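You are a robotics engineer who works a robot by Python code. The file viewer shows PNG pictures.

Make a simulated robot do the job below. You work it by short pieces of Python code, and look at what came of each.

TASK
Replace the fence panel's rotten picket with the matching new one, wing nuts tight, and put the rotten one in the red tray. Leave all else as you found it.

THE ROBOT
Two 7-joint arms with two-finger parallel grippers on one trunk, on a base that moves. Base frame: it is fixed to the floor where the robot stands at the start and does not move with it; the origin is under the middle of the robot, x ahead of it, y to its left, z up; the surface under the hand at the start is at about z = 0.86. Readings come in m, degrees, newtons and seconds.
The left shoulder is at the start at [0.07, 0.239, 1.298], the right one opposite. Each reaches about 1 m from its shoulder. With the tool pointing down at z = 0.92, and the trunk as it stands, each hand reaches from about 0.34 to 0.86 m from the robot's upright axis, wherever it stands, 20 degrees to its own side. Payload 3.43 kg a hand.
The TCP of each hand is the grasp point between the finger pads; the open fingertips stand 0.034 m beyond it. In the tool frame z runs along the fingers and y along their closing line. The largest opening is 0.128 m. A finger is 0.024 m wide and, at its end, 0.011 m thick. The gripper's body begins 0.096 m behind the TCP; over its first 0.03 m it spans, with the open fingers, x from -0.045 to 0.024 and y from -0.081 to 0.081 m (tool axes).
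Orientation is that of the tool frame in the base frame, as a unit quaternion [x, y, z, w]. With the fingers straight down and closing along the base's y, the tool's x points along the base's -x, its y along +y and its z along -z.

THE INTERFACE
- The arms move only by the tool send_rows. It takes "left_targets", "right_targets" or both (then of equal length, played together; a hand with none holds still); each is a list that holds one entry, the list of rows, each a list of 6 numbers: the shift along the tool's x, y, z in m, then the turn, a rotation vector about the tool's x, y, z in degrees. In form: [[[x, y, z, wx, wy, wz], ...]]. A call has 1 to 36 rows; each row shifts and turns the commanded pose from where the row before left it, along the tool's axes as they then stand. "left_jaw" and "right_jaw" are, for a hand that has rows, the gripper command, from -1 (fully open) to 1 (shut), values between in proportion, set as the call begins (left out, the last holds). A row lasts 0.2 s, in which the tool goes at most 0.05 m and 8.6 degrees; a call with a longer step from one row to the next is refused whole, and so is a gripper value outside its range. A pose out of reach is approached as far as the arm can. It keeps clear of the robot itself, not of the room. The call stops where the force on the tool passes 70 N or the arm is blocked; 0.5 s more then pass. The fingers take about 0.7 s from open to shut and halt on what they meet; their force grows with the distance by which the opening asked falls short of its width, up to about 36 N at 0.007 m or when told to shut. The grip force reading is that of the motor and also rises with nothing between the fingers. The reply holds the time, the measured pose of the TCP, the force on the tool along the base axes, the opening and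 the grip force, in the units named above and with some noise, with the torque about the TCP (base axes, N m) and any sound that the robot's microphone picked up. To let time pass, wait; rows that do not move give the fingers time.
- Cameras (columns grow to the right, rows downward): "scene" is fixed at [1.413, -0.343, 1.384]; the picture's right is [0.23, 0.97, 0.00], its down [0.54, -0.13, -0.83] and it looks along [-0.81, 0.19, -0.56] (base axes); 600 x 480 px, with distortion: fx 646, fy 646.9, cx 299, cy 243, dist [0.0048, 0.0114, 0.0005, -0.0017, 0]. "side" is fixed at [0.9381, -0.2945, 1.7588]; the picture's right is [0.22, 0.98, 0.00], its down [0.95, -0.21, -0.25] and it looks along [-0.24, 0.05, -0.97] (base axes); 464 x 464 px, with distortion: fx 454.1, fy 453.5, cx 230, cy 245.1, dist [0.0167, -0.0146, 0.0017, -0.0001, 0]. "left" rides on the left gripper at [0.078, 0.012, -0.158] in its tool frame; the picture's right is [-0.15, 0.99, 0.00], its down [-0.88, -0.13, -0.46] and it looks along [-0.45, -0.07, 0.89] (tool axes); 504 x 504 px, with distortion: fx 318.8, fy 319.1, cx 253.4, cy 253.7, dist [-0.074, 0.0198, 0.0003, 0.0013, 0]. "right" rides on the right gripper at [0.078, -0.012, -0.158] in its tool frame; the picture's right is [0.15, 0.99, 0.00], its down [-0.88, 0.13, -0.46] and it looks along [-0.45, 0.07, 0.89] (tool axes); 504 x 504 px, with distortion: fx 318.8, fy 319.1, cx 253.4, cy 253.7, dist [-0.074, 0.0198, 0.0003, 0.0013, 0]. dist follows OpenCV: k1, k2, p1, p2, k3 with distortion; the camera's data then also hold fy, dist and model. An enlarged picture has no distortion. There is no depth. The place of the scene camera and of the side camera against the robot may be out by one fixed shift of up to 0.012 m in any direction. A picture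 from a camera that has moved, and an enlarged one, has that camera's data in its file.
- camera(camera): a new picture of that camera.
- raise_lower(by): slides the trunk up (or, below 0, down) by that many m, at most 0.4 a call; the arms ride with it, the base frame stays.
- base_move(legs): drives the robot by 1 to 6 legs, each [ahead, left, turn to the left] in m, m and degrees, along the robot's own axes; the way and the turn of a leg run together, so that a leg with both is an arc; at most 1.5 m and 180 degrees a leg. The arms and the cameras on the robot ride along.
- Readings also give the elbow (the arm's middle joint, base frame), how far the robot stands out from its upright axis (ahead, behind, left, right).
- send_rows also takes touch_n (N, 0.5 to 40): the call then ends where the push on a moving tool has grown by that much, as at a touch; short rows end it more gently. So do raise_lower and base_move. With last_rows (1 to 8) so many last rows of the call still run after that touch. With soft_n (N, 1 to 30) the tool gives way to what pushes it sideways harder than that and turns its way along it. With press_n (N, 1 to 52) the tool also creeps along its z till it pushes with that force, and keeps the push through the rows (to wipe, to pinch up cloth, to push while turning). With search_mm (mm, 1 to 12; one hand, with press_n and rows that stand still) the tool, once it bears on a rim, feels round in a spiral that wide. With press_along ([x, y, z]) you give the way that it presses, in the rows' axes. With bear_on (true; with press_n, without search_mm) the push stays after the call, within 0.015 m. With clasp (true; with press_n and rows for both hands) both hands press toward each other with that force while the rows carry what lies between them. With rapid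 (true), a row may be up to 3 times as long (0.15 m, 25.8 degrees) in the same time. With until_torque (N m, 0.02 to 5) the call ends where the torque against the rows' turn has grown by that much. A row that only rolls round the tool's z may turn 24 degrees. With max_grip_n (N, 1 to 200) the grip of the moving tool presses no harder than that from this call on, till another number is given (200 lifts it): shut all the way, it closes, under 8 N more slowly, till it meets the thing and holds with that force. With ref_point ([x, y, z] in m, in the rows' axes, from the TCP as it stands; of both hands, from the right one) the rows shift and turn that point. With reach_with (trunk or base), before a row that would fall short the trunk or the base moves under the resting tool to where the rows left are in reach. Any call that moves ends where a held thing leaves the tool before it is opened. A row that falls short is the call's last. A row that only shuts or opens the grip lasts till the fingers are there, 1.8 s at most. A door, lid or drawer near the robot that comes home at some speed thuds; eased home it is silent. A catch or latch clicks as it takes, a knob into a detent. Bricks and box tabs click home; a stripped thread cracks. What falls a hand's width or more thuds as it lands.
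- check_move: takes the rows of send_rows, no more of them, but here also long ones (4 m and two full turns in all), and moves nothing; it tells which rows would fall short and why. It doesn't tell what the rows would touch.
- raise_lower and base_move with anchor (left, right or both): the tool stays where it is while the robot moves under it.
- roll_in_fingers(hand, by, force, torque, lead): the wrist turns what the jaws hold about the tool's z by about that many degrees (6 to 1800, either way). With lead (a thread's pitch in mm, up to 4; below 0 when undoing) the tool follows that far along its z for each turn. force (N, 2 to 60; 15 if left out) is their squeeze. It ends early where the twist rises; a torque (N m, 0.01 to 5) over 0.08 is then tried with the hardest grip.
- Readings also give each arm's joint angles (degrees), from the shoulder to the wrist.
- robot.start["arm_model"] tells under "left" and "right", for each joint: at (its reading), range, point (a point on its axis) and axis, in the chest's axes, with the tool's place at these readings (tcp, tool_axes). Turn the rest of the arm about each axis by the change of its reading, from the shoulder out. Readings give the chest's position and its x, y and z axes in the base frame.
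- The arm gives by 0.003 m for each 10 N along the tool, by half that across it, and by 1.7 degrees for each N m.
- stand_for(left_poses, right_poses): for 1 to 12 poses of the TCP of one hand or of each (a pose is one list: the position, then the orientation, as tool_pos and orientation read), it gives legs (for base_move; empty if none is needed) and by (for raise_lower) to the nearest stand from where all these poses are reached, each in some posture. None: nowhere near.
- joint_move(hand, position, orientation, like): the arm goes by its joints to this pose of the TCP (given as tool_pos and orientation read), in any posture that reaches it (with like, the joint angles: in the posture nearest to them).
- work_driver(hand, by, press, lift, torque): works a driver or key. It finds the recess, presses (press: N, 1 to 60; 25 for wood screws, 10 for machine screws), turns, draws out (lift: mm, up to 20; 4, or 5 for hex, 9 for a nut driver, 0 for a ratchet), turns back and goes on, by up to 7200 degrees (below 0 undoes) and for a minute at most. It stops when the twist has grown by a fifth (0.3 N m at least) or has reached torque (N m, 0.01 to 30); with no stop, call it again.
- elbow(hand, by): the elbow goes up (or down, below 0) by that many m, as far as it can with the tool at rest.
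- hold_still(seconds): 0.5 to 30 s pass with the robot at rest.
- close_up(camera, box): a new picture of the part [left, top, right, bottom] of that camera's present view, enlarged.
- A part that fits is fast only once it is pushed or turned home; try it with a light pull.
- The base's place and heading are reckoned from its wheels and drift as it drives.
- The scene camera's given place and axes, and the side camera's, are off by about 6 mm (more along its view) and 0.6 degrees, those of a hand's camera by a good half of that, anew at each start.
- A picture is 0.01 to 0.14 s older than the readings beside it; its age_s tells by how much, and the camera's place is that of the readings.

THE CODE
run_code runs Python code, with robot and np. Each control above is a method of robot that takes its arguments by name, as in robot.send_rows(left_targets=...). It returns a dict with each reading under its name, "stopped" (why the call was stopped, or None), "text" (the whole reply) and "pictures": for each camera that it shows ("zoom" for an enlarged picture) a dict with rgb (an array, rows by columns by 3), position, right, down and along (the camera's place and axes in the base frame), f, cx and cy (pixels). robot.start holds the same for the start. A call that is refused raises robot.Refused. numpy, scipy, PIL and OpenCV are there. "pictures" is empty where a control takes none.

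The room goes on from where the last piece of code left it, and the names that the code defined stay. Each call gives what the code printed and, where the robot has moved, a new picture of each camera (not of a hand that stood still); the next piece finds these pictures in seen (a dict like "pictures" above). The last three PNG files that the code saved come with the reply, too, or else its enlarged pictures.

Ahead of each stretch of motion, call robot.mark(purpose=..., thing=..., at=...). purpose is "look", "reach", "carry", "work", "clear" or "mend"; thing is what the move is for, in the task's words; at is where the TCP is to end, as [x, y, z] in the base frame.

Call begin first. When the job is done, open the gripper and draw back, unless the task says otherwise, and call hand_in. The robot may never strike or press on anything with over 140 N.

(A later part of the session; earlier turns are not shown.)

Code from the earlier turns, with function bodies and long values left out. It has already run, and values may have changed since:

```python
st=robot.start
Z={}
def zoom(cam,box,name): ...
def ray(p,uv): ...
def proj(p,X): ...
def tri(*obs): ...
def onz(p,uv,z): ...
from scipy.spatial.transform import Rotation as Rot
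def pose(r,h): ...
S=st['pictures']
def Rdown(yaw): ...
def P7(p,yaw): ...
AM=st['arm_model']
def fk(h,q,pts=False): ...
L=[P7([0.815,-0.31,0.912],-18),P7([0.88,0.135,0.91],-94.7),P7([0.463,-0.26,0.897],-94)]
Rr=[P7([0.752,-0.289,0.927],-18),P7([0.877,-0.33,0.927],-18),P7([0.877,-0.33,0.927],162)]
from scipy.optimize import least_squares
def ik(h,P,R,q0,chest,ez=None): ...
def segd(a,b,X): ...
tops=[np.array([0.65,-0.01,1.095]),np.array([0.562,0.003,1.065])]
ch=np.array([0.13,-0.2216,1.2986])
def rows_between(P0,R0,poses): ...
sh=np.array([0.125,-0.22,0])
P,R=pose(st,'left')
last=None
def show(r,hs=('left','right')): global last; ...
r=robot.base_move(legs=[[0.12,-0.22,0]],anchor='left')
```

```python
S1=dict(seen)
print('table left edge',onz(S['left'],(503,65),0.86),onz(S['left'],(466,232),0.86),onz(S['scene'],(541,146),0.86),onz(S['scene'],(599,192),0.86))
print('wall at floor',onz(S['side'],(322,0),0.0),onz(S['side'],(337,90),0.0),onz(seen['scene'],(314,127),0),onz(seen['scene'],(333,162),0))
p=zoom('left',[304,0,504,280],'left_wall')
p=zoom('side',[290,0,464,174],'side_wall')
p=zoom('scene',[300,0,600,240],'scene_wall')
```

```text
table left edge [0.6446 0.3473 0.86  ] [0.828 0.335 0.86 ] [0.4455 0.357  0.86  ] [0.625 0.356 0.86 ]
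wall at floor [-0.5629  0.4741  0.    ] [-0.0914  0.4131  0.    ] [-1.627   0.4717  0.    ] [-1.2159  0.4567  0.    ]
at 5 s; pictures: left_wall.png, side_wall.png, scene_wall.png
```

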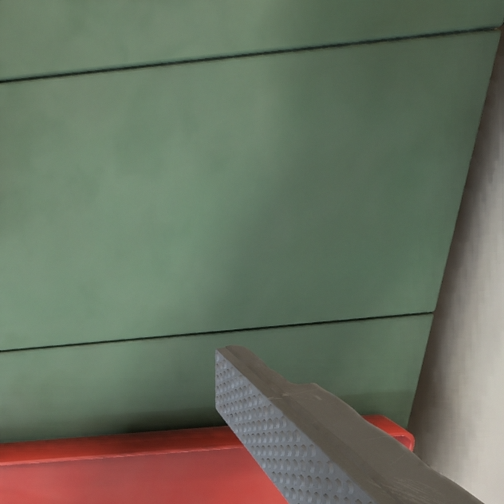

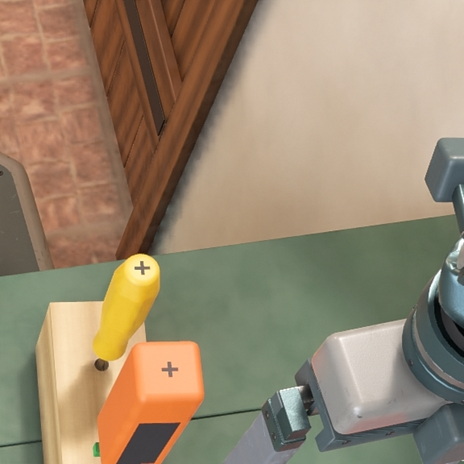

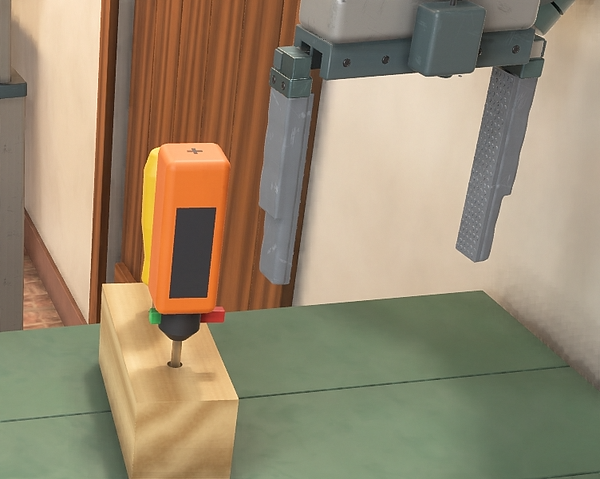

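```python
R1=r
robot.mark(purpose='reach',thing='wing nuts of the rotten picket',at=[0.619,-0.627,1.058])
r=robot.base_move(legs=[[0.048,-0.088,0]])
show(r);print(r['robot x, y, heading'],r['stands out'])
if not r['stopped']:
    x,y,hd=r['robot x, y, heading']
    r=robot.base_move(legs=[[0.12-x,-0.22-y,0]],anchor='left')
    show(r);print(r['robot x, y, heading'],r['stands out'],r['chest position'])
```

```text
t 6.5 stopped None
left [0.765  0.0022 1.0595] yaw 0.1 z [-0.002  0.002] F [0.4, 1.0, 0.5] M [-0.01, -0.01, 0.0] w 0.128 0.1 q [68.0, 21.0, -51.5, 84.5, 63.9, -115.8, 50.2] el [0.5396, 0.2204, 1.1651]
right [ 0.5836 -0.5522  1.0595] yaw 0.1 z [-0.002  0.004] F [0.1, 0.5, -0.4] M [0.03, 0.0, 0.02] w 0.1281 0.1 q [-42.3, 124.9, 23.7, 118.2, 103.4, -58.0, 44.0] el [0.3491, -0.7313, 1.471]
{'stops so far': 1}
[0.0805, -0.1483, 0.1] [0.739, 0.299, 0.456, 0.672]
t 8.9 stopped None
left [0.7632 0.0026 1.061 ] yaw 0.1 z [-0.002  0.002] F [-0.1, 0.0, 0.4] M [-0.01, -0.03, 0.01] w 0.128 0.1 q [65.4, 31.7, -50.6, 95.3, 69.3, -116.0, 51.4] el [0.5453, 0.2229, 1.1622]
right [ 0.6225 -0.624   1.06  ] yaw 0.1 z [-0.002  0.004] F [0.0, -0.2, -0.7] M [-0.05, 0.0, 0.06] w 0.1281 0.1 q [-42.4, 124.9, 23.7, 118.2, 103.4, -57.9, 44.0] el [0.3863, -0.8027, 1.4676]
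{'stops so far': 1}
[0.1224, -0.222, 0.4] [0.7, 0.299, 0.53, 0.672] [0.1275, -0.2215, 1.2994]
at 9 s; pictures: scene, right, left, side
```

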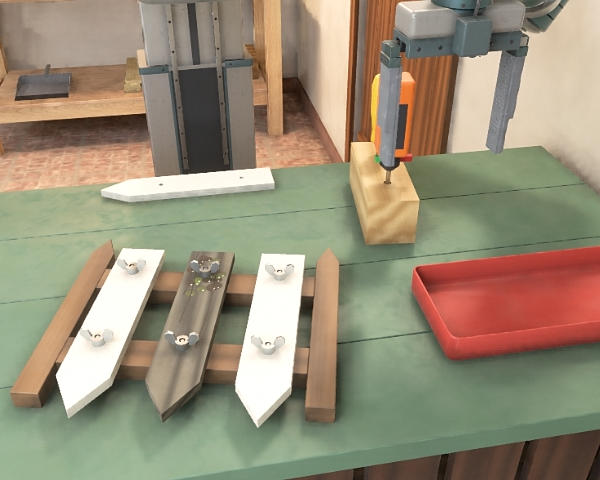

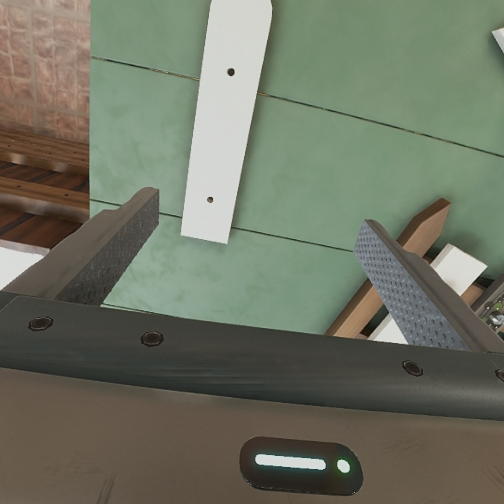

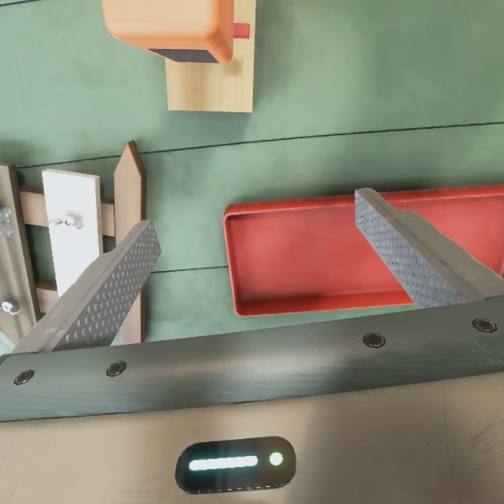

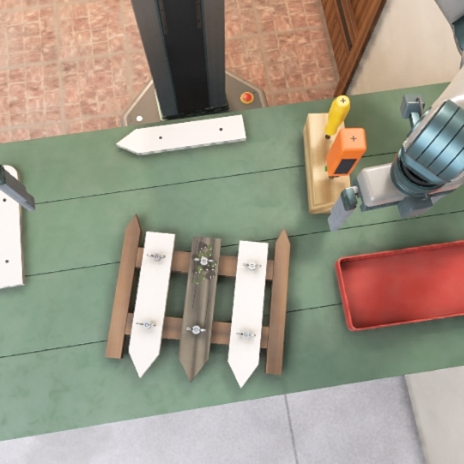

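```python
S2=dict(seen);R2=r
p=zoom('right',[0,80,220,300],'right_side')
p=zoom('left',[0,160,180,340],'left_panel')
p=zoom('right',[380,220,504,344],'right_panel')
ch=np.array(r['chest position'])
for ez in (1.2,1.3,1.4):
  for n,P,y in (('hov',[0.752,-0.289,1.0],-18),('n1',[0.752,-0.289,0.927],-18),('n2',[0.877,-0.33,0.927],-18),('n2',[0.877,-0.33,0.927],72)):
    q,e,pts=ik('right',np.array(P),Rdown(y),np.array([85,20,100,70,-90,-75,-40.]),ch,ez)
    print(ez,n,q,e,pts[3].round(3))
    q,e,pts=ik('right',np.array(P),Rdown(y),np.array([85,20,100,70,90,75,140.]),ch,ez)
    print('    ',q,e,pts[3].round(3))
```

```text
1.2 hov [ 105.4  -23.   147.    61.  -129.1  -70.9   -1.1] 93.4 [ 0.586 -0.308  1.382]
     [107.1 -23.  147.   66.8  54.8  68.4 172. ] 93.6 [ 0.583 -0.308  1.394]
1.2 n1 [  97.6  -23.   147.    57.8 -128.4  -64.9    0.1] 86.4 [ 0.593 -0.308  1.328]
     [ 99.5 -23.  147.   64.   56.7  62.3 172. ] 86.7 [ 0.592 -0.308  1.341]
1.2 n2 [  97.2  -23.   147.    50.6 -135.5  -58.1    8.2] 7.6 [ 0.593 -0.308  1.325]
     [100.3 -23.  147.   61.   55.7  53.  172. ] 21.3 [ 0.592 -0.308  1.346]
1.2 n2 [  97.2  -23.   147.    50.6 -135.5  -58.1  -81.8] 7.6 [ 0.593 -0.308  1.325]
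     [ 97.2 -23.  147.   50.6  44.5  58.1  98.2] 7.6 [ 0.593 -0.308  1.325]
1.3 hov [ 105.4  -23.   147.    61.1 -129.1  -70.9   -1.2] 93.4 [ 0.586 -0.308  1.382]
     [107.1 -23.  147.   66.8  54.8  68.4 172. ] 93.6 [ 0.583 -0.308  1.394]
1.3 n1 [  97.6  -23.   147.    57.8 -128.4  -64.9    0. ] 86.4 [ 0.593 -0.308  1.328]
     [ 99.5 -23.  147.   64.   56.7  62.3 172. ] 86.7 [ 0.592 -0.308  1.341]
1.3 n2 [  97.2  -23.   147.    50.6 -135.5  -58.1    8.2] 7.6 [ 0.593 -0.308  1.325]
     [100.3 -23.  147.   61.   55.7  53.  172. ] 21.3 [ 0.592 -0.308  1.346]
1.3 n2 [  97.2  -23.   147.    50.6 -135.5  -58.1  -81.8] 7.6 [ 0.593 -0.308  1.325]
     [ 97.2 -23.  147.   50.6  44.5  58.1  98.2] 7.6 [ 0.593 -0.308  1.325]
1.4 hov [ 105.4  -23.   147.    61.1 -129.   -70.9   -1.2] 93.4 [ 0.586 -0.308  1.382]
     [107.1 -23.  147.   66.8  54.8  68.4 172. ] 93.6 [ 0.583 -0.308  1.394]
1.4 n1 [  97.7  -23.   147.    57.9 -128.4  -64.9   -0. ] 86.4 [ 0.593 -0.308  1.328]
     [ 99.5 -23.  147.   64.1  56.7  62.3 172. ] 86.7 [ 0.592 -0.308  1.341]
1.4 n2 [  97.3  -23.   147.    50.6 -135.5  -58.1    8.2] 7.6 [ 0.593 -0.308  1.325]
     [100.3 -23.  147.   61.   55.7  53.  172. ] 21.3 [ 0.592 -0.308  1.346]
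1.4 n2 [  97.2  -23.   147.    50.6 -135.5  -58.1  -81.8] 7.6 [ 0.593 -0.308  1.325]
     [ 97.3 -23.  147.   50.6  44.5  58.1  98.2] 7.6 [ 0.593 -0.308  1.325]
at 9 s; pictures: right_side.png, left_panel.png, right_panel.png
```

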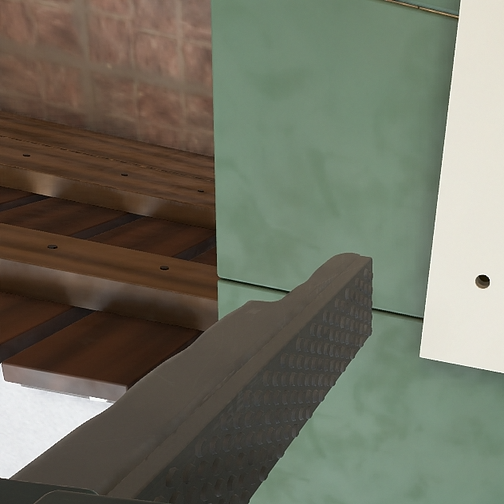

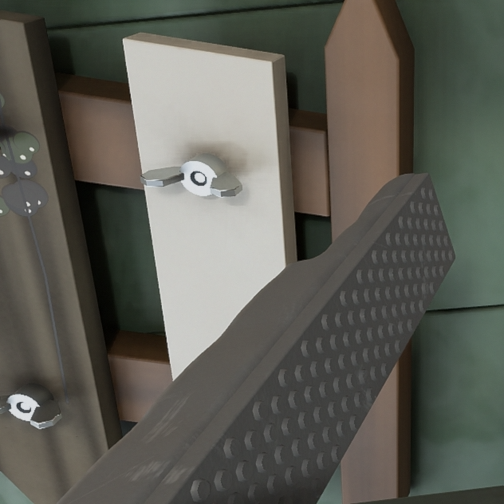

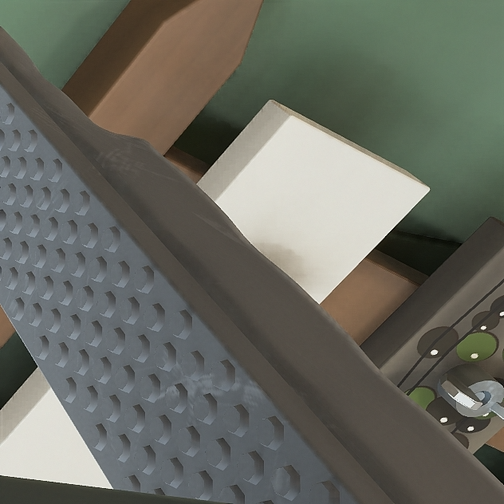

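```python
for ez in (1.2,1.3,1.4):
  for n,P,y in (('hov',[0.752,-0.289,1.0],-18),('n1',[0.752,-0.289,0.927],-18),('n2',[0.877,-0.33,0.927],-18),('n2',[0.877,-0.33,0.927],72)):
    q,e,pts=ik('right',np.array(P),Rdown(y),np.array([85,20,-100,70,90,-75,40.]),ch,ez)
    print(ez,n,q,e,pts[3].round(3))
print(onz(Z['left_panel'],(24,406),0.9),onz(Z['right_panel'],(483,398),0.9),onz(Z['left_panel'],(199,177),0.9))
print(tri((Z['side_panel'],(351.5,141)),(Z['scene_panel'],(443,97))))
```

```text
1.2 hov [ 74.8  21.2 -77.   90.4  76.  -97.3  84.8] 0.0 [ 0.591 -0.584  1.201]
1.2 n1 [ 75.7  21.2 -89.5  87.5  77.1 -84.8  84.8] 0.0 [ 0.591 -0.584  1.201]
1.2 n2 [ 75.8  13.4 -83.6  54.8  77.2 -84.7  59.3] 0.0 [ 0.605 -0.527  1.202]
1.2 n2 [ 75.9  13.4 -83.8  54.8  77.3 -84.6 -30.7] 0.0 [ 0.605 -0.527  1.202]
1.3 hov [  90.6   21.4 -101.2   90.4   90.7  -79.    86.9] 0.0 [ 0.603 -0.586  1.3  ]
1.3 n1 [  91.5   18.  -114.7   87.5   92.9  -65.8   86.5] 0.0 [ 0.609 -0.563  1.299]
1.3 n2 [  91.8    9.5 -123.9   54.8  112.7  -64.4   57.5] 0.0 [ 0.619 -0.503  1.297]
1.3 n2 [  91.6    9.6 -123.5   54.8  112.3  -64.6  -32.5] 0.0 [ 0.619 -0.504  1.296]
1.4 hov [ 105.8   15.  -125.9   90.5  107.8  -59.5   83.5] 0.0 [ 0.601 -0.545  1.398]
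1.4 n1 [ 106.2    6.6 -142.    87.5  117.   -43.6   79.3] 0.0 [ 0.61  -0.488  1.397]
1.4 n2 [  98.7    2.5 -147.    54.8  138.   -54.2   49.1] 0.1 [ 0.62 -0.46  1.34]
1.4 n2 [  98.7    2.5 -147.    54.8  138.   -54.2  -40.9] 0.1 [ 0.62 -0.46  1.34]
[ 0.8748 -0.3344  0.9   ] [ 0.7523 -0.278   0.9   ] [ 0.7779 -0.206   0.9   ]
(array([ 0.7711, -0.214 ,  0.9024]), [1.1, 1.1])
at 9 s; pictures: none, as the robot has not moved
```

```python
robot.mark(purpose='reach',thing='near wing nut',at=[0.751,-0.287,1.04])
try:
    r=robot.joint_move(hand='right',position=[0.751,-0.287,1.04],orientation=P7([0,0,0],-18)[3:],like=[88,22,-92,90,86,-90,87])
    show(r)
except robot.Refused as e: print('refused',e)
```

```text
t 16.8 stopped None
left [0.7643 0.0029 1.0592] yaw 0.1 z [-0.002 -0.   ] F [0.2, -0.1, -0.5] M [0.0, 0.01, 0.0] w 0.128 0.1 q [65.4, 31.8, -50.6, 95.4, 69.4, -116.1, 51.5] el [0.5453, 0.2229, 1.1622]
right [ 0.7509 -0.2868  1.041 ] yaw -18.2 z [0.002 0.002] F [-1.0, 0.1, 0.0] M [0.02, 0.01, 0.0] w 0.1281 0.0 q [87.6, 22.6, -89.4, 92.9, 87.4, -89.6, 88.4] el [0.5995, -0.5943, 1.2805]
{'stops so far': 1}
at 17 s; pictures: scene, right, side
```

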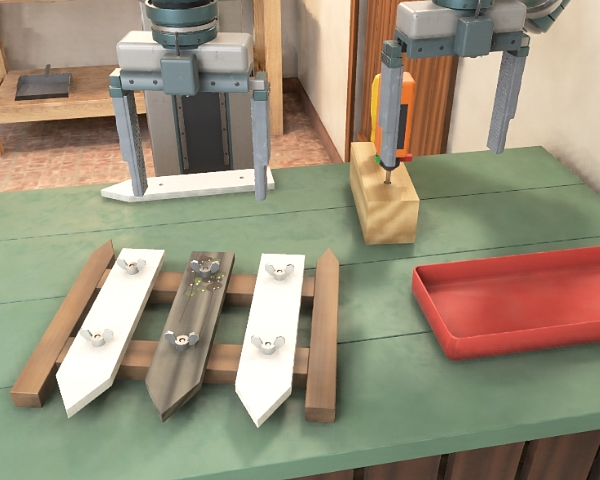

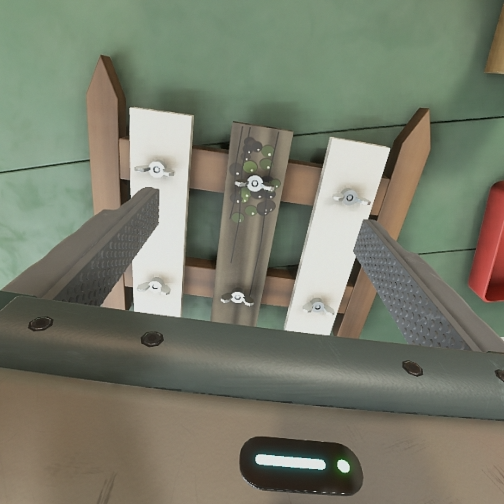

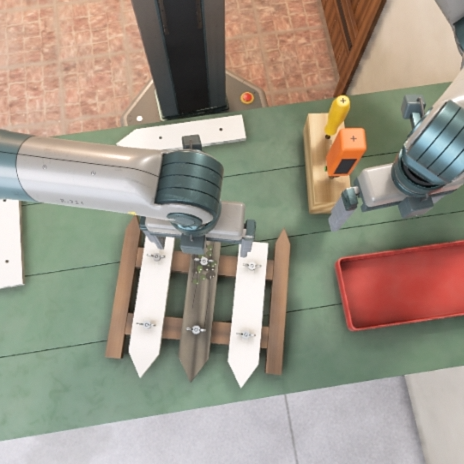

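```python
S3=dict(seen);R3=r
p=zoom('right',[120,90,400,370],'r3_all')
p=zoom('right',[212,142,296,226],'r3_n1')
p=zoom('scene',[110,130,310,290],'s3')
```

```text
at 17 s; pictures: r3_all.png, r3_n1.png, s3.png
```

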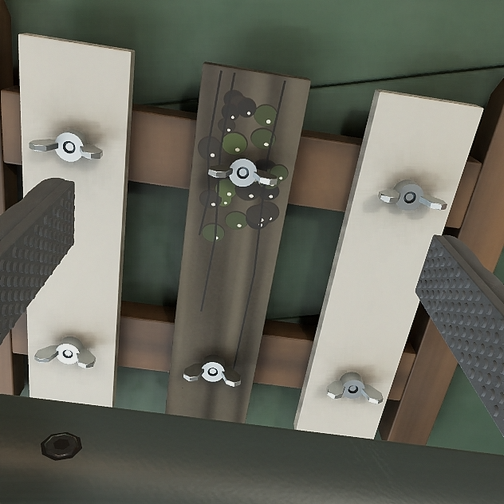

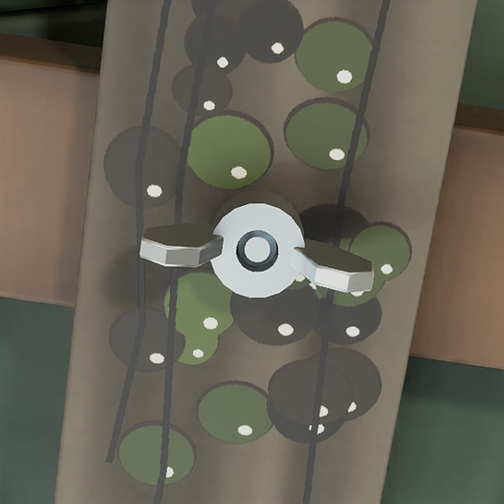

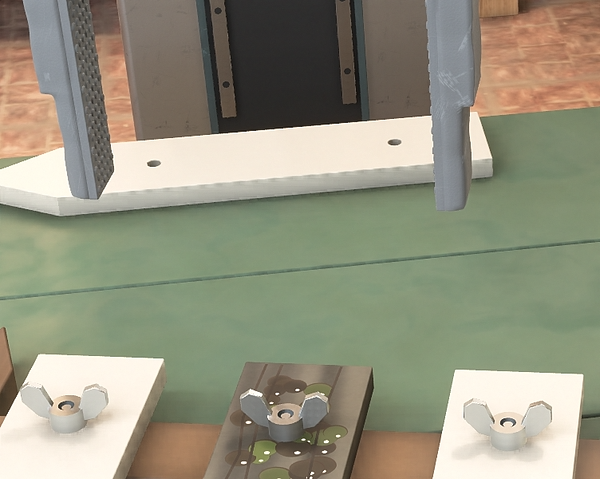

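```python
p=zoom('right',[110,165,194,249],'r3_fl')
p=zoom('right',[330,200,414,284],'r3_fr')
p=zoom('side',[130,170,270,310],'d3')
```

```text
at 17 s; pictures: r3_fl.png, r3_fr.png, d3.png
```

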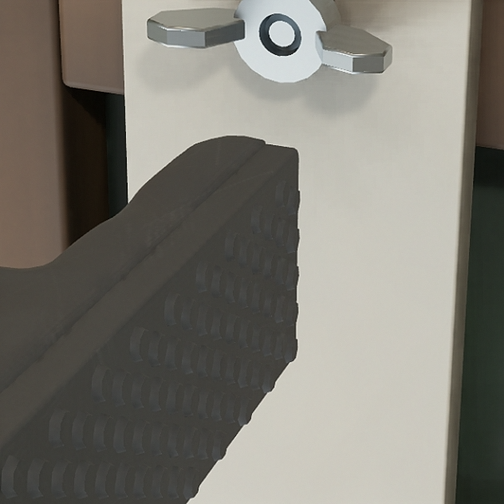

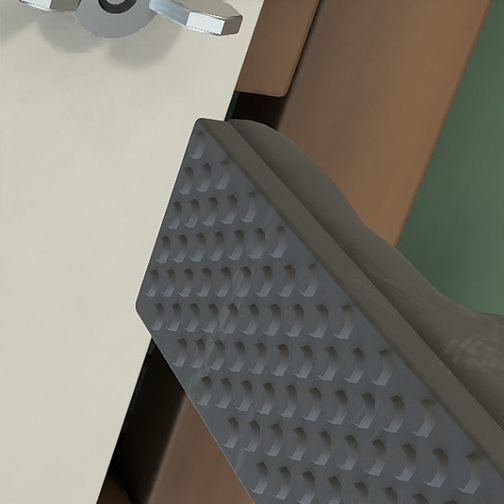

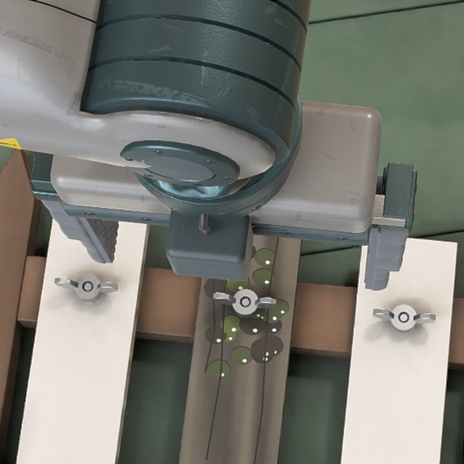

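```python
OBS=[]  # (pic, cam, epoch, uv, point, sigma_px)
def ob(n,cam,ep,uv,pt,s=1.5): OBS.append((Z[n] if isinstance(n,str) else n,cam,ep,np.array(uv,float),pt,s))
def tip(r,h,sx,sy,ep): 
    P,R=pose(r,h);return ('tip',P,R,sx,sy,r[h+'_grip_width'],ep)
for pt,l in {
 'n1':[('side_n1',(232,214.5)),('scene_n',(289.5,98.5)),('r3_n1',(257.5,250))],
 'n2':[('side_n2',(232,147)),('scene_n',(194,397)),('r3_all',(213,371.5)),('left_panel',(24,406))],
 'a1':[('side_panel',(131,119)),('scene_panel',(88,85.5)),('r3_all',(69.5,146.5))],
 'a2':[('side_panel',(107.5,277.5)),('scene_panel',(6,254)),('r3_all',(67.5,353))],
 'b1':[('side_panel',(351.5,141)),('scene_panel',(443,97)),('r3_all',(409.5,197)),('left_panel',(199,177))],
 'b2':[('side_panel',(338,301)),('scene_panel',(415,272)),('r3_all',(352,389))],
 'rcL':[('side_n1',(167,66)),('scene_n',(235,26)),('r3_all',(203,64))],
 'rcR':[('side_n1',(333,81)),('scene_n',(411,32)),('r3_all',(311,81))],
 'acL':[('side_panel',(107,62)),('scene_panel',(67,44)),('r3_all',(19,34)),('right_panel',(290,114))],
 'acR':[('side_panel',(145,66)),('scene_panel',(167,48)),('r3_all',(132,52)),('right_panel',(430,188))],
 'bcL':[('side_panel',(323.5,83)),('scene_panel',(400,57)),('r3_all',(380,92)),('left_panel',(123,39))],
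 'bcR':[('side_panel',(390,88.5)),('scene_panel',(503,60)),('r3_all',(484,109)),('left_panel',(272,60))],
 'h2':[('side_new',(161.5,232.5)),('scene_new',(213.5,223.3)),('right_new',(179.5,227.5))],
 'h1':[('side_new',(354.5,205.5)),('scene_new',(454.5,201.7)),('right_new',(384.7,275))],
 'ntip':[('side_new',(21,253)),('scene_new',(33,239)),('right_new',(20,190))],
 'nb1':[('side_new',(421,159)),('scene_new',(537,171.5)),('right_new',(485,247))],
 'nb2':[('side_new',(434,233)),('scene_new',(552,218)),('right_new',(436,334))],
 }.items():
    for n,uv in l:
        if (pt,n)==('acR','side_panel'): continue
        cam='side' if n.startswith('side') else 'scene' if n.startswith('scene') else 'left' if n.startswith('left') else 'right'
        ob(n,cam,0 if n=='right_new' else 2,uv,pt)
ob('r3_fl','right',2,(298,148),tip(R3,'right',1,-1,2),3);ob('r3_fl','right',2,(297,358),tip(R3,'right',-1,-1,2),3)
ob('r3_fr','right',2,(198,118),tip(R3,'right',1,1,2),3);ob('r3_fr','right',2,(135,307),tip(R3,'right',-1,1,2),3)
ob('s3','scene',2,(98,199),tip(R3,'right',-1,-1,2));ob('s3','scene',2,(114,170),tip(R3,'right',1,-1,2));ob('s3','scene',2,(437,210),tip(R3,'right',-1,1,2))
ob('d3','side',2,(112,263),tip(R3,'right',-1,-1,2));ob('d3','side',2,(364,288),tip(R3,'right',-1,1,2))
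ob('scene_rg','scene',2,(166,405),tip(st,'right',-1,-1,0));ob('scene_rg','scene',2,(503,373),tip(st,'right',-1,1,0))
ob('side_rg','side',2,(163,385),tip(st,'right',-1,-1,0));ob('side_rg','side',2,(404,338),tip(st,'right',-1,1,0))
ob('scene_lg','scene',2,(120,430),tip(st,'left',-1,-1,0));ob('scene_lg','scene',2,(445,393),tip(st,'left',-1,1,0));ob('scene_lg','scene',2,(412,368),tip(st,'left',1,1,0))
for uv,sx,sy in (((86,206),1,-1),((101,254),-1,-1),((399,160),1,1),((398,214),-1,1)): ob('left_f','left',0,uv,tip(st,'left',sx,sy,0))
CAMS=['scene','side','right','left']
def corr(p,c,shift=None,od=None):
    Rc=np.stack([p['right'],p['down'],p['along']],1);u,_,v=np.linalg.svd(Rc);Rc=u@v
    pos=p['position']+Rc@c[:3];Rc=Rc@Rot.from_rotvec(c[3:]).as_matrix()
    if shift is not None: pos=pos+shift
    if od is not None:
        Ro=Rot.from_euler('z',od[2]).as_matrix();pos=Ro@pos+np.array([od[0],od[1],0]);Rc=Ro@Rc
    q=dict(p);q.update(position=pos,right=Rc[:,0],down=Rc[:,1],along=Rc[:,2]);return q
def BA(verbose=True):
    global CAL,PT
    names=sorted({o[4] for o in OBS if isinstance(o[4],str)})
    X0=np.array([tri(*[(o[0],o[3]) for o in OBS if isinstance(o[4],str) and o[4]==n])[0] for n in names])
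    def unpack(x): return dict(zip(CAMS,x[:24].reshape(4,6))),x[24:27],x[27:30],x[30:32],x[32:35],dict(zip(names,x[35:].reshape(-1,3)))
    def f(x,det=False):
        C,sh,od,tp,lo,X=unpack(x);e=[]
        Ro=Rot.from_euler('z',od[2]).as_matrix()
        for p,cam,ep,uv,pt,s in OBS:
            q=corr(p,C[cam],sh if cam in('scene','side') else lo if cam=='left' else None,od if ep==0 else None)
            if isinstance(pt,str): W=X[pt]
            else:
                _,P,R,sx,sy,w,e2=pt;W=P+R@np.array([sx*.012,sy*(w/2+tp[0]),.034+tp[1]])
                if cam=='left' or (e2==0 and P[1]>0) or e2=='L': W=W+lo
                if e2==0: W=Ro@W+np.array([od[0],od[1],0])
            e.append((proj(q,W)-uv)/s)
        if det: return e
        for c in CAMS:
            k=1 if c in('scene','side') else .55
            e.append(C[c][:3]/(np.array([.005,.005,.007])*k));e.append(C[c][3:]/np.radians(.5*k))
        e+= [sh/.007,od/np.array([.005,.005,.01]),tp/np.array([.002,.0005]),lo/.001]
        return np.concatenate(e)
    s=least_squares(f,np.concatenate([np.zeros(35),X0.ravel()]),loss='soft_l1',x_scale=0.003)
    C,sh,od,tp,lo,PT=unpack(s.x);CAL=dict(C=C,sh=sh,od=od,tp=tp,lo=lo)
    if verbose:
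        for c in CAMS: print(c,(C[c][:3]*1000).round(1),np.degrees(C[c][3:]).round(2))
        print('sh',sh,'od',od,'tp',tp,'lo',lo)
        for n in names: print(n,PT[n])
        for o,e in zip(OBS,f(s.x,True)):
            if np.abs(e).max()>1.5: print('res',o[1],o[3],o[4] if isinstance(o[4],str) else 'tip',e.round(1))
def cp(p,cam):
    if isinstance(p,str): p=Z[p]
    return corr(p,CAL['C'][cam],CAL['sh'] if cam in('scene','side') else None)
BA()
```

```text
scene [-0.8  2.  11.4] [0.35 0.42 0.37]
side [ 4.3  2.2 -2.7] [-0.16  0.2  -0.07]
right [-1.6  3.4  3.1] [-0.02 -0.36 -0.18]
left [0.3 3.1 3.2] [-0.16 -0.01  0.16]
sh [ 0.0027  0.0059 -0.007 ] od [-0.001   0.0031  0.0017] tp [ 0.0008 -0.    ] lo [-0.     -0.0001  0.0002]
a1 [ 0.7242 -0.3782  0.9028]
a2 [ 0.8478 -0.4186  0.9029]
acL [ 0.6686 -0.3889  0.8944]
acR [ 0.6859 -0.3358  0.8943]
b1 [ 0.7811 -0.2033  0.9037]
b2 [ 0.9049 -0.2437  0.9033]
bcL [ 0.726  -0.2146  0.8942]
bcR [ 0.7426 -0.1616  0.8943]
h1 [ 0.4712 -0.1974  0.8731]
h2 [ 0.463  -0.3269  0.8728]
n1 [ 0.753  -0.2908  0.9029]
n2 [ 0.8767 -0.331   0.9028]
nb1 [ 0.447  -0.1463  0.8731]
nb2 [ 0.5016 -0.1496  0.8724]
ntip [ 0.4569 -0.4208  0.8724]
rcL [ 0.6973 -0.3017  0.8938]
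rcR [ 0.7142 -0.249   0.894 ]
at 17 s; pictures: none, as the robot has not moved
```

```python
def jaw(w): return float(np.clip(1-2*w/0.128,-1,1))
def yaw_of(R): return np.degrees(np.arctan2(-R[1,0],-R[0,0]))
def path(P0,R0,wps,v=0.035,w=7.5,blend=0.03,ramp=3):
    """wps: list of (pos,R). Rounded polyline with eased ends -> list of poses."""
    Ps=[np.array(P0,float)]+[np.array(p,float) for p,_ in wps];Rs=[R0]+[R for _,R in wps]
    d=[];rv=[]
    for i in range(len(wps)):
        a=Rot.from_matrix(Rs[i].T@Rs[i+1]).as_rotvec(degrees=True);rv.append(a)
        d.append(max(np.linalg.norm(Ps[i+1]-Ps[i])/v,np.linalg.norm(a)/w,1e-6))
    T=np.concatenate([[0],np.cumsum(d)]);L=T[-1]
    n=1
    while True:
        pr=np.array([min(1,(i+1)/(ramp+.5),(n-i)/(ramp+1)) for i in range(n)])
        if pr.sum()>=L:break
        n+=1
    ss=np.cumsum(pr)/pr.sum()*L
    pos=lambda s:np.array([np.interp(s,T,[p[k] for p in Ps]) for k in range(3)])
    out=[]
    for s in ss:
        b=min(blend/v,s,L-s);P=np.mean([pos(s+x) for x in np.linspace(-b,b,9)],0)
        i=min(np.searchsorted(T,s,side='right')-1,len(wps)-1)
        out.append((P,Rs[i]@Rot.from_rotvec(rv[i]*(s-T[i])/d[i],degrees=True).as_matrix()))
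    return out
def mk(h,wps,**k):
    P,R=pose(last,h);return rows_between(P,R,path(P,R,wps,**k))
def send(h,rows,width=None,quiet=False,**kw):
    global last
    a={h+'_targets':[rows]}
    if width is not None:a[h+'_jaw']=jaw(width)
    r=robot.send_rows(**a,**kw);last=r
    if not quiet or r['stopped']: show(r,(h,))
    return r
ZERO=[0.]*6
N1=PT['n1'].copy();N2=PT['n2'].copy()
tg=[N1[0],N1[1],0.936]
robot.mark(purpose='reach',thing='near wing nut',at=list(map(float,tg)))
r=send('right',mk('right',[(tg,Rdown(-18))],v=0.03),width=0.048);R4=r
p=zoom('right',[190,160,330,300],'r4')
p=zoom('scene',[155,225,255,305],'s4')
p=zoom('left',[0,150,110,260],'l4')
```

```text
t 18.7 stopped None
right [ 0.7528 -0.2919  0.936 ] yaw -17.6 z [-0.003 -0.004] F [-0.2, 0.0, -0.3] M [0.0, 0.02, 0.0] w 0.0474 0.0 q [79.5, 22.0, -93.4, 89.2, 80.3, -82.7, 85.9] el [0.5942, -0.5877, 1.2234]
{"right joints allow a turn about the tool's z of": [90.0, -250.0], 'stops so far': 1}
at 19 s; pictures: scene, right, side, r4.png, s4.png, l4.png
```

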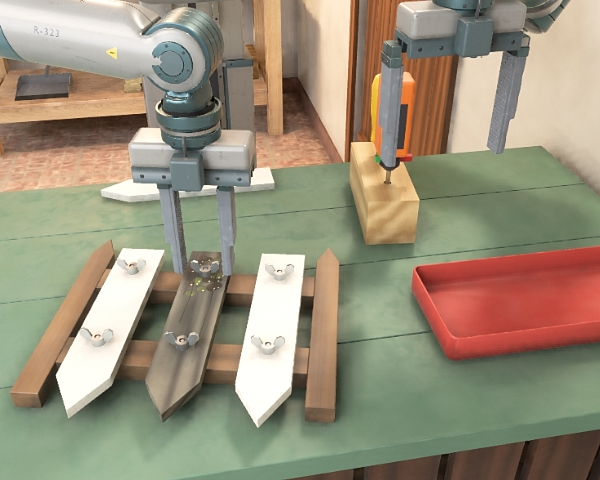

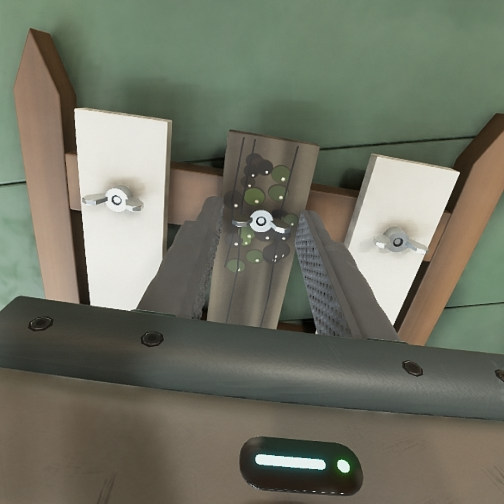

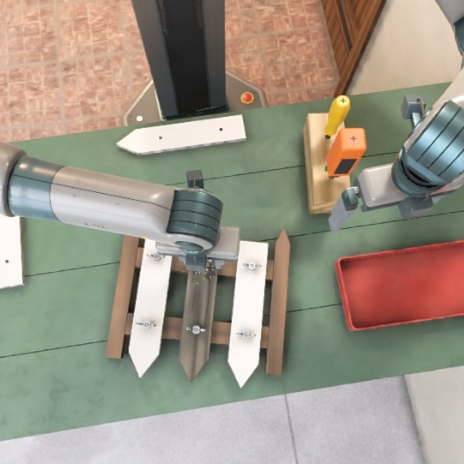

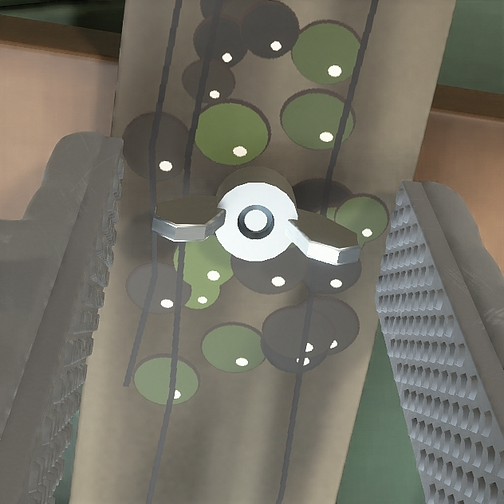

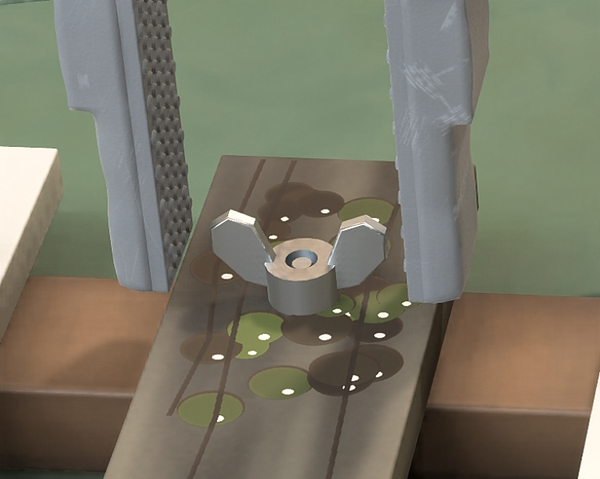

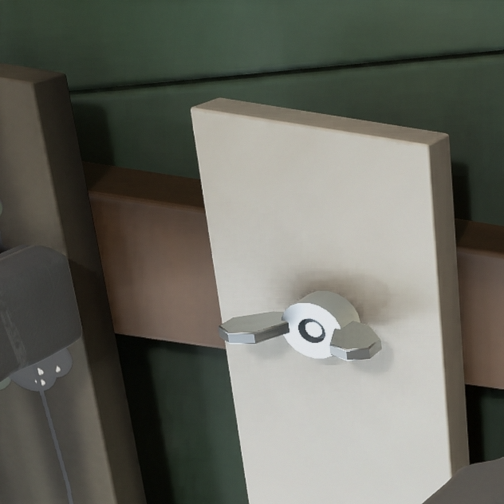

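```python
S4=dict(seen)
ob('r4','right',2,(255,221.5),'n1',0.7);ob('s4','scene',2,(301,259),'n1',0.7)
ob('r4','right',2,(123,137),tip(R4,'right',1,-1,2),1.5);ob('r4','right',2,(401,181),tip(R4,'right',1,1,2),1.5);ob('r4','right',2,(379,299),tip(R4,'right',-1,1,2),2.5)
ob('s4','scene',2,(167,293),tip(R4,'right',-1,-1,2),1);ob('s4','scene',2,(191,235),tip(R4,'right',1,-1,2),2);ob('s4','scene',2,(409,302),tip(R4,'right',-1,1,2),1)
ob(S4['right'],'right',2,(117,200),'a1',.7);ob(S4['right'],'right',2,(398,241),'b1',.7)
ob(S4['right'],'right',2,(229,132.5),'rcL',.8);ob(S4['right'],'right',2,(319.5,147.5),'rcR',.8)
BA()
P,R=pose(R4,'right');print(R.T@(PT['n1']-P))
X,e=tri((cp('r4','right'),(255,221.5)),(cp('s4','scene'),(301,259)));print(X,e,R.T@(X-P))
print('stud top',tri((cp('r4','right'),(255,220.5)),(cp('s4','scene'),(301,264))))
for z in (0.894,0.903): print(z,proj(cp('s4','scene'),[X[0]+0.0073,X[1],z]))
print('wing',tri((cp('r4','right'),(175,235)),(cp('s4','scene'),(231,212))),tri((cp('r4','right'),(332,258)),(cp('s4','scene'),(367,219))))
```

```text
scene [-1.2  2.5 10.9] [0.4  0.46 0.46]
side [ 5.2  2.  -3.2] [-0.14  0.15 -0.  ]
right [-4.3  3.3  3.6] [ 0.01 -0.01 -0.07]
left [0.4 3.3 2.4] [-0.12 -0.04  0.2 ]
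sh [ 0.003   0.0053 -0.0074] od [-0.0006  0.0039 -0.0001] tp [ 0.001 -0.   ] lo [ 0.      0.0002 -0.0001]
a1 [ 0.7242 -0.3783  0.9024]
a2 [ 0.8474 -0.4192  0.9024]
acL [ 0.6686 -0.3891  0.8948]
acR [ 0.6858 -0.3361  0.8952]
b1 [ 0.7808 -0.2036  0.9029]
b2 [ 0.9049 -0.2444  0.9028]
bcL [ 0.7257 -0.2151  0.8936]
bcR [ 0.7423 -0.1618  0.8936]
h1 [ 0.4711 -0.1975  0.8731]
h2 [ 0.4628 -0.3271  0.8729]
n1 [ 0.7526 -0.2912  0.9029]
n2 [ 0.8766 -0.3317  0.9023]
nb1 [ 0.4469 -0.1462  0.8733]
nb2 [ 0.5016 -0.1496  0.8725]
ntip [ 0.4566 -0.4211  0.8726]
rcL [ 0.6974 -0.302   0.8939]
rcR [ 0.7144 -0.2495  0.8939]
res scene [167.  48.] acR [ 0.3 -1.6]
res right [298. 148.] tip [3.1 0.3]
res right [297. 358.] tip [2.2 0.7]
res right [198. 118.] tip [ 5.2 -0.2]
res right [135. 307.] tip [4.6 1.7]
res right [123. 137.] tip [-2.6 -0.2]
res right [401. 181.] tip [-0.8 -2.7]
res right [379. 299.] tip [-2.9  0.2]
res scene [191. 235.] tip [-0.3 -4.9]
[0.0003 0.0008 0.0331]
[ 0.7526 -0.2912  0.9029] [0.1, 0.1] [0.0004 0.0007 0.0331]
stud top (array([ 0.7528, -0.2912,  0.9018]), [0.1, 0.1])
0.894 [309.2991 314.3908]
0.903 [305.7218 278.907 ]
wing (array([ 0.7486, -0.3042,  0.9142]), [0.1, 0.1]) (array([ 0.7571, -0.2781,  0.9137]), [0.6, 0.6])
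at 19 s; pictures: none, as the robot has not moved
```

```python
robot.mark(purpose='work',thing='near wing nut',at=[0.7526,-0.2912,0.936])
r=send('right',[[0.0003,0.0005,0,0,0,0],ZERO,ZERO],width=0)
r=send('right',[[0,0,0,0,0,-6],[0,0,0,0,0,-9]],until_torque=1.2)
p=zoom('right',[190,160,330,300],'r5')
p=zoom('scene',[155,225,255,305],'s5')
```

```text
t 19.7 stopped None
right [ 0.7528 -0.2919  0.9358] yaw -17.6 z [-0.    -0.002] F [2.5, -1.0, 0.1] M [0.0, -0.1, 0.01] w 0.0351 35.8 q [79.5, 21.9, -93.4, 89.3, 80.2, -82.7, 86.0] el [0.5942, -0.5877, 1.2234]
{'left_mean force': [-0.33, -0.35, 0.07], 'right_mean force': [1.47, -1.95, 0.51], "right joints allow a turn about the tool's z of": [90.0, -250.0], 'stops so far': 1}
t 20.8 stopped None
right [ 0.7527 -0.2918  0.9358] yaw -3.1 z [-0.002 -0.002] F [2.1, -2.8, 0.4] M [0.03, -0.02, -0.02] w 0.0351 35.7 q [79.7, 21.9, -93.7, 89.4, 80.3, -82.4, 71.6] el [0.5952, -0.5869, 1.2246]
{"right joints allow a turn about the tool's z of": [100.0, -240.0], 'stops so far': 1}
at 21 s; pictures: scene, right, side, r5.png, s5.png
```

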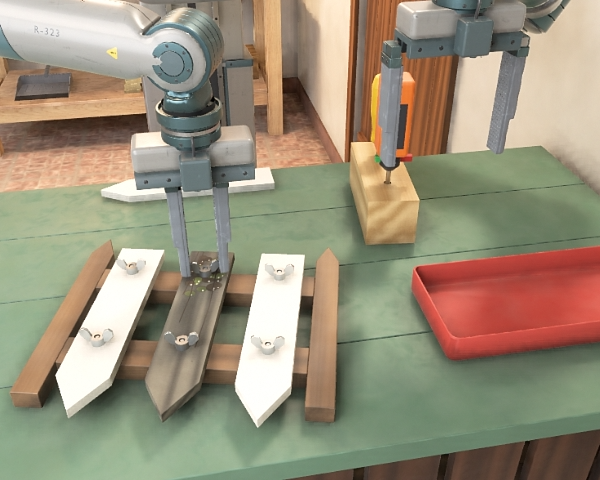

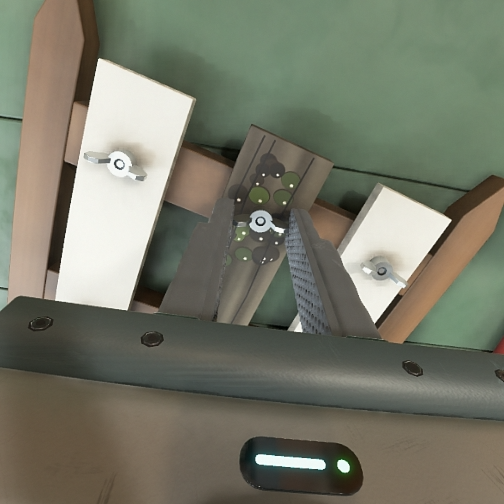

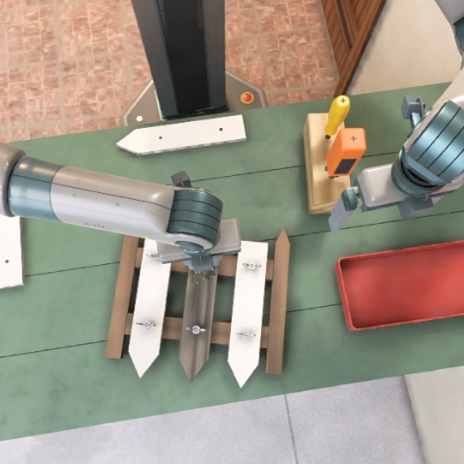

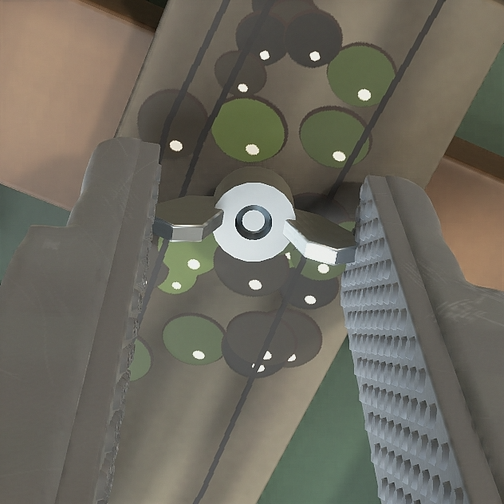

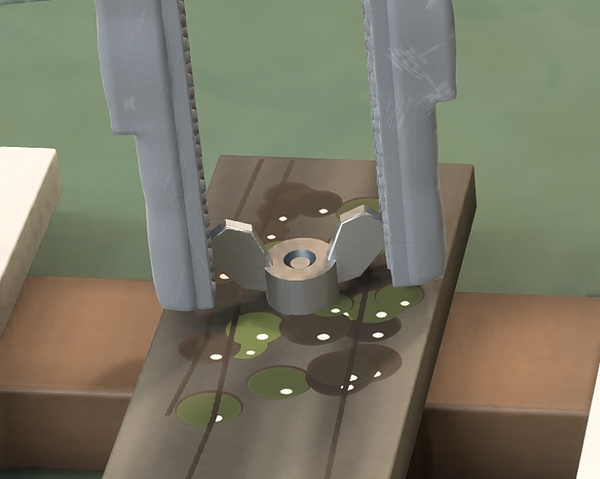

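```python
def rollrows(deg,dz,dw=None,R=None,mx=23.5):
    """roll about tool z by deg, shifting dz along tool z; eased ends. dw: extra world shift."""
    n=1
    while True:
        pr=np.array([min(1,(i+1)/1.6,(n-i)/1.6) for i in range(n)])
        if pr.sum()*mx>=abs(deg):break
        n+=1
    pr/=pr.sum()
    return [[0.,0.,float(dz*a),0.,0.,float(deg*a)] for a in pr]
try:
    r=send('right',rollrows(-210,-0.0006)+[ZERO,ZERO])
except robot.Refused as e: print(e)
p=zoom('right',[190,160,330,300],'r5')
p=zoom('scene',[155,225,255,305],'s5')
```

```text
t 23.4 stopped None
right [ 0.7522 -0.2911  0.9353] yaw -152.7 z [-0.002 -0.   ] F [2.4, -3.5, 1.2] M [0.01, -0.03, -0.03] w 0.0351 36.2 q [85.7, 21.3, -102.4, 89.8, 85.6, -76.0, -137.6] el [0.6029, -0.5847, 1.2625]
{'left_mean force': [-0.59, 0.06, -0.07], 'right_mean force': [1.52, -2.83, 0.76], "right joints allow a turn about the tool's z of": [310.0, -30.0], 'stops so far': 1}
at 23 s; pictures: scene, right, side, r5.png, s5.png
```

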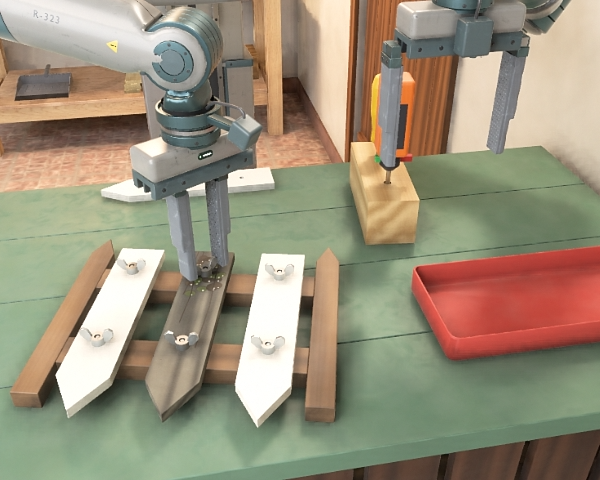

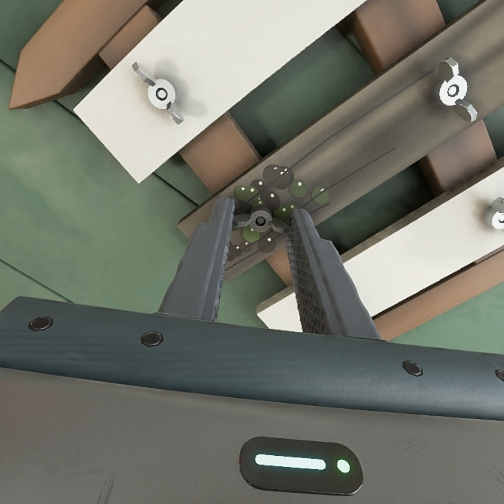

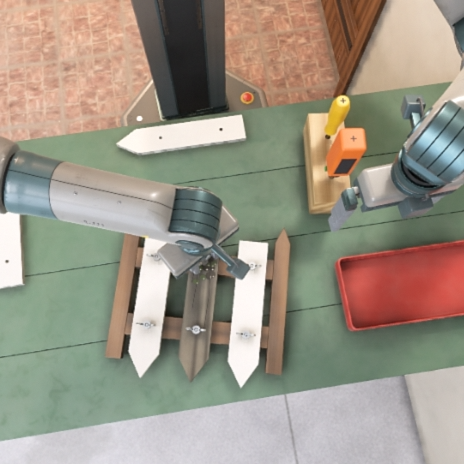

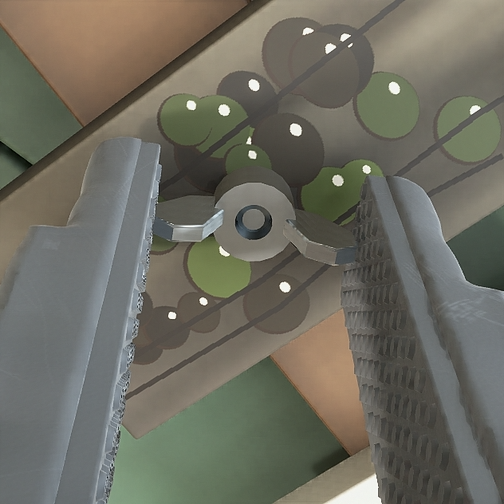

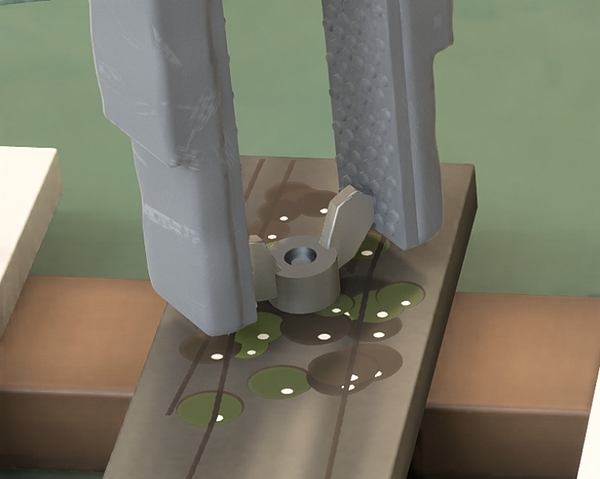

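```python
def addshift(rows,R,dw):
    """spread a world shift over the turning rows"""
    tot=sum(abs(x[5]) for x in rows);out=[]
    for x in rows:
        s=R.T@np.array(dw)*abs(x[5])/tot
        out.append([x[0]+float(s[0]),x[1]+float(s[1]),x[2]+float(s[2])]+list(x[3:]))
        R=R@Rot.from_rotvec(x[3:],degrees=True).as_matrix()
    return out
def force(r,h='right'): return np.array(r.get(h+'_mean force',r[h+'_force']))
TURN=225.
def stroke(deg,dz,back=None,dzb=0.,dxy=None,**kw):
    """open, roll back, shut, roll deg (tool z; <0 undoes). dz, dzb: world z during the stroke / the way back"""
    global TURN
    F=force(last);P,R=pose(last,'right')
    c=np.clip(F[:2]*0.00008,-.0004,.0004) if dxy is None else dxy
    a=send('right',[ZERO]+addshift(rollrows(-deg if back is None else back,0),R,[c[0],c[1],dzb]),width=0.046,quiet=True)
    if a['stopped']: return a
    b=send('right',[ZERO]+rollrows(deg,-dz),width=0,quiet=True,**kw);TURN-=deg
    print('turn %d t %.1f/%.1f'%(TURN,a['clock'],b['clock']),'open',a['right_tool_pos'],'end',b['right_tool_pos'],'F',b['right_force'],'M',b['right_moment'],'w',b['right_grip_width'],'j7',a['right_joint angles'][6],b['right_joint angles'][6],'el',b['right_elbow'][2])
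    return b
def pics(n=1):
    zoom('right',[190,160,330,300],'rz')
    zoom('scene',[155,225,255,305] if n==1 else [132,297,232,377],'sz')
r=stroke(-270,0.00055,dzb=-0.003);zoom('right',[190,160,330,300],'rhub')
if not r['stopped']: r=stroke(-270,0.00055)
pics()
```

```text
turn 495 t 27.1/30.8 open [0.7533, -0.2907, 0.9343] end [0.7539, -0.2914, 0.9341] F [0.3, -2.2, 2.8] M [-0.04, 0.06, -0.05] w 0.014 j7 130.6 -138.0 el 1.2599
turn 765 t 34.5/38.2 open [0.752, -0.2908, 0.933] end [0.753, -0.2907, 0.9342] F [-1.5, -2.0, 3.7] M [0.0, -0.03, -0.02] w 0.035 j7 130.8 -138.1 el 1.2542
at 38 s; pictures: scene, side, rhub.png, rz.png, sz.png
```

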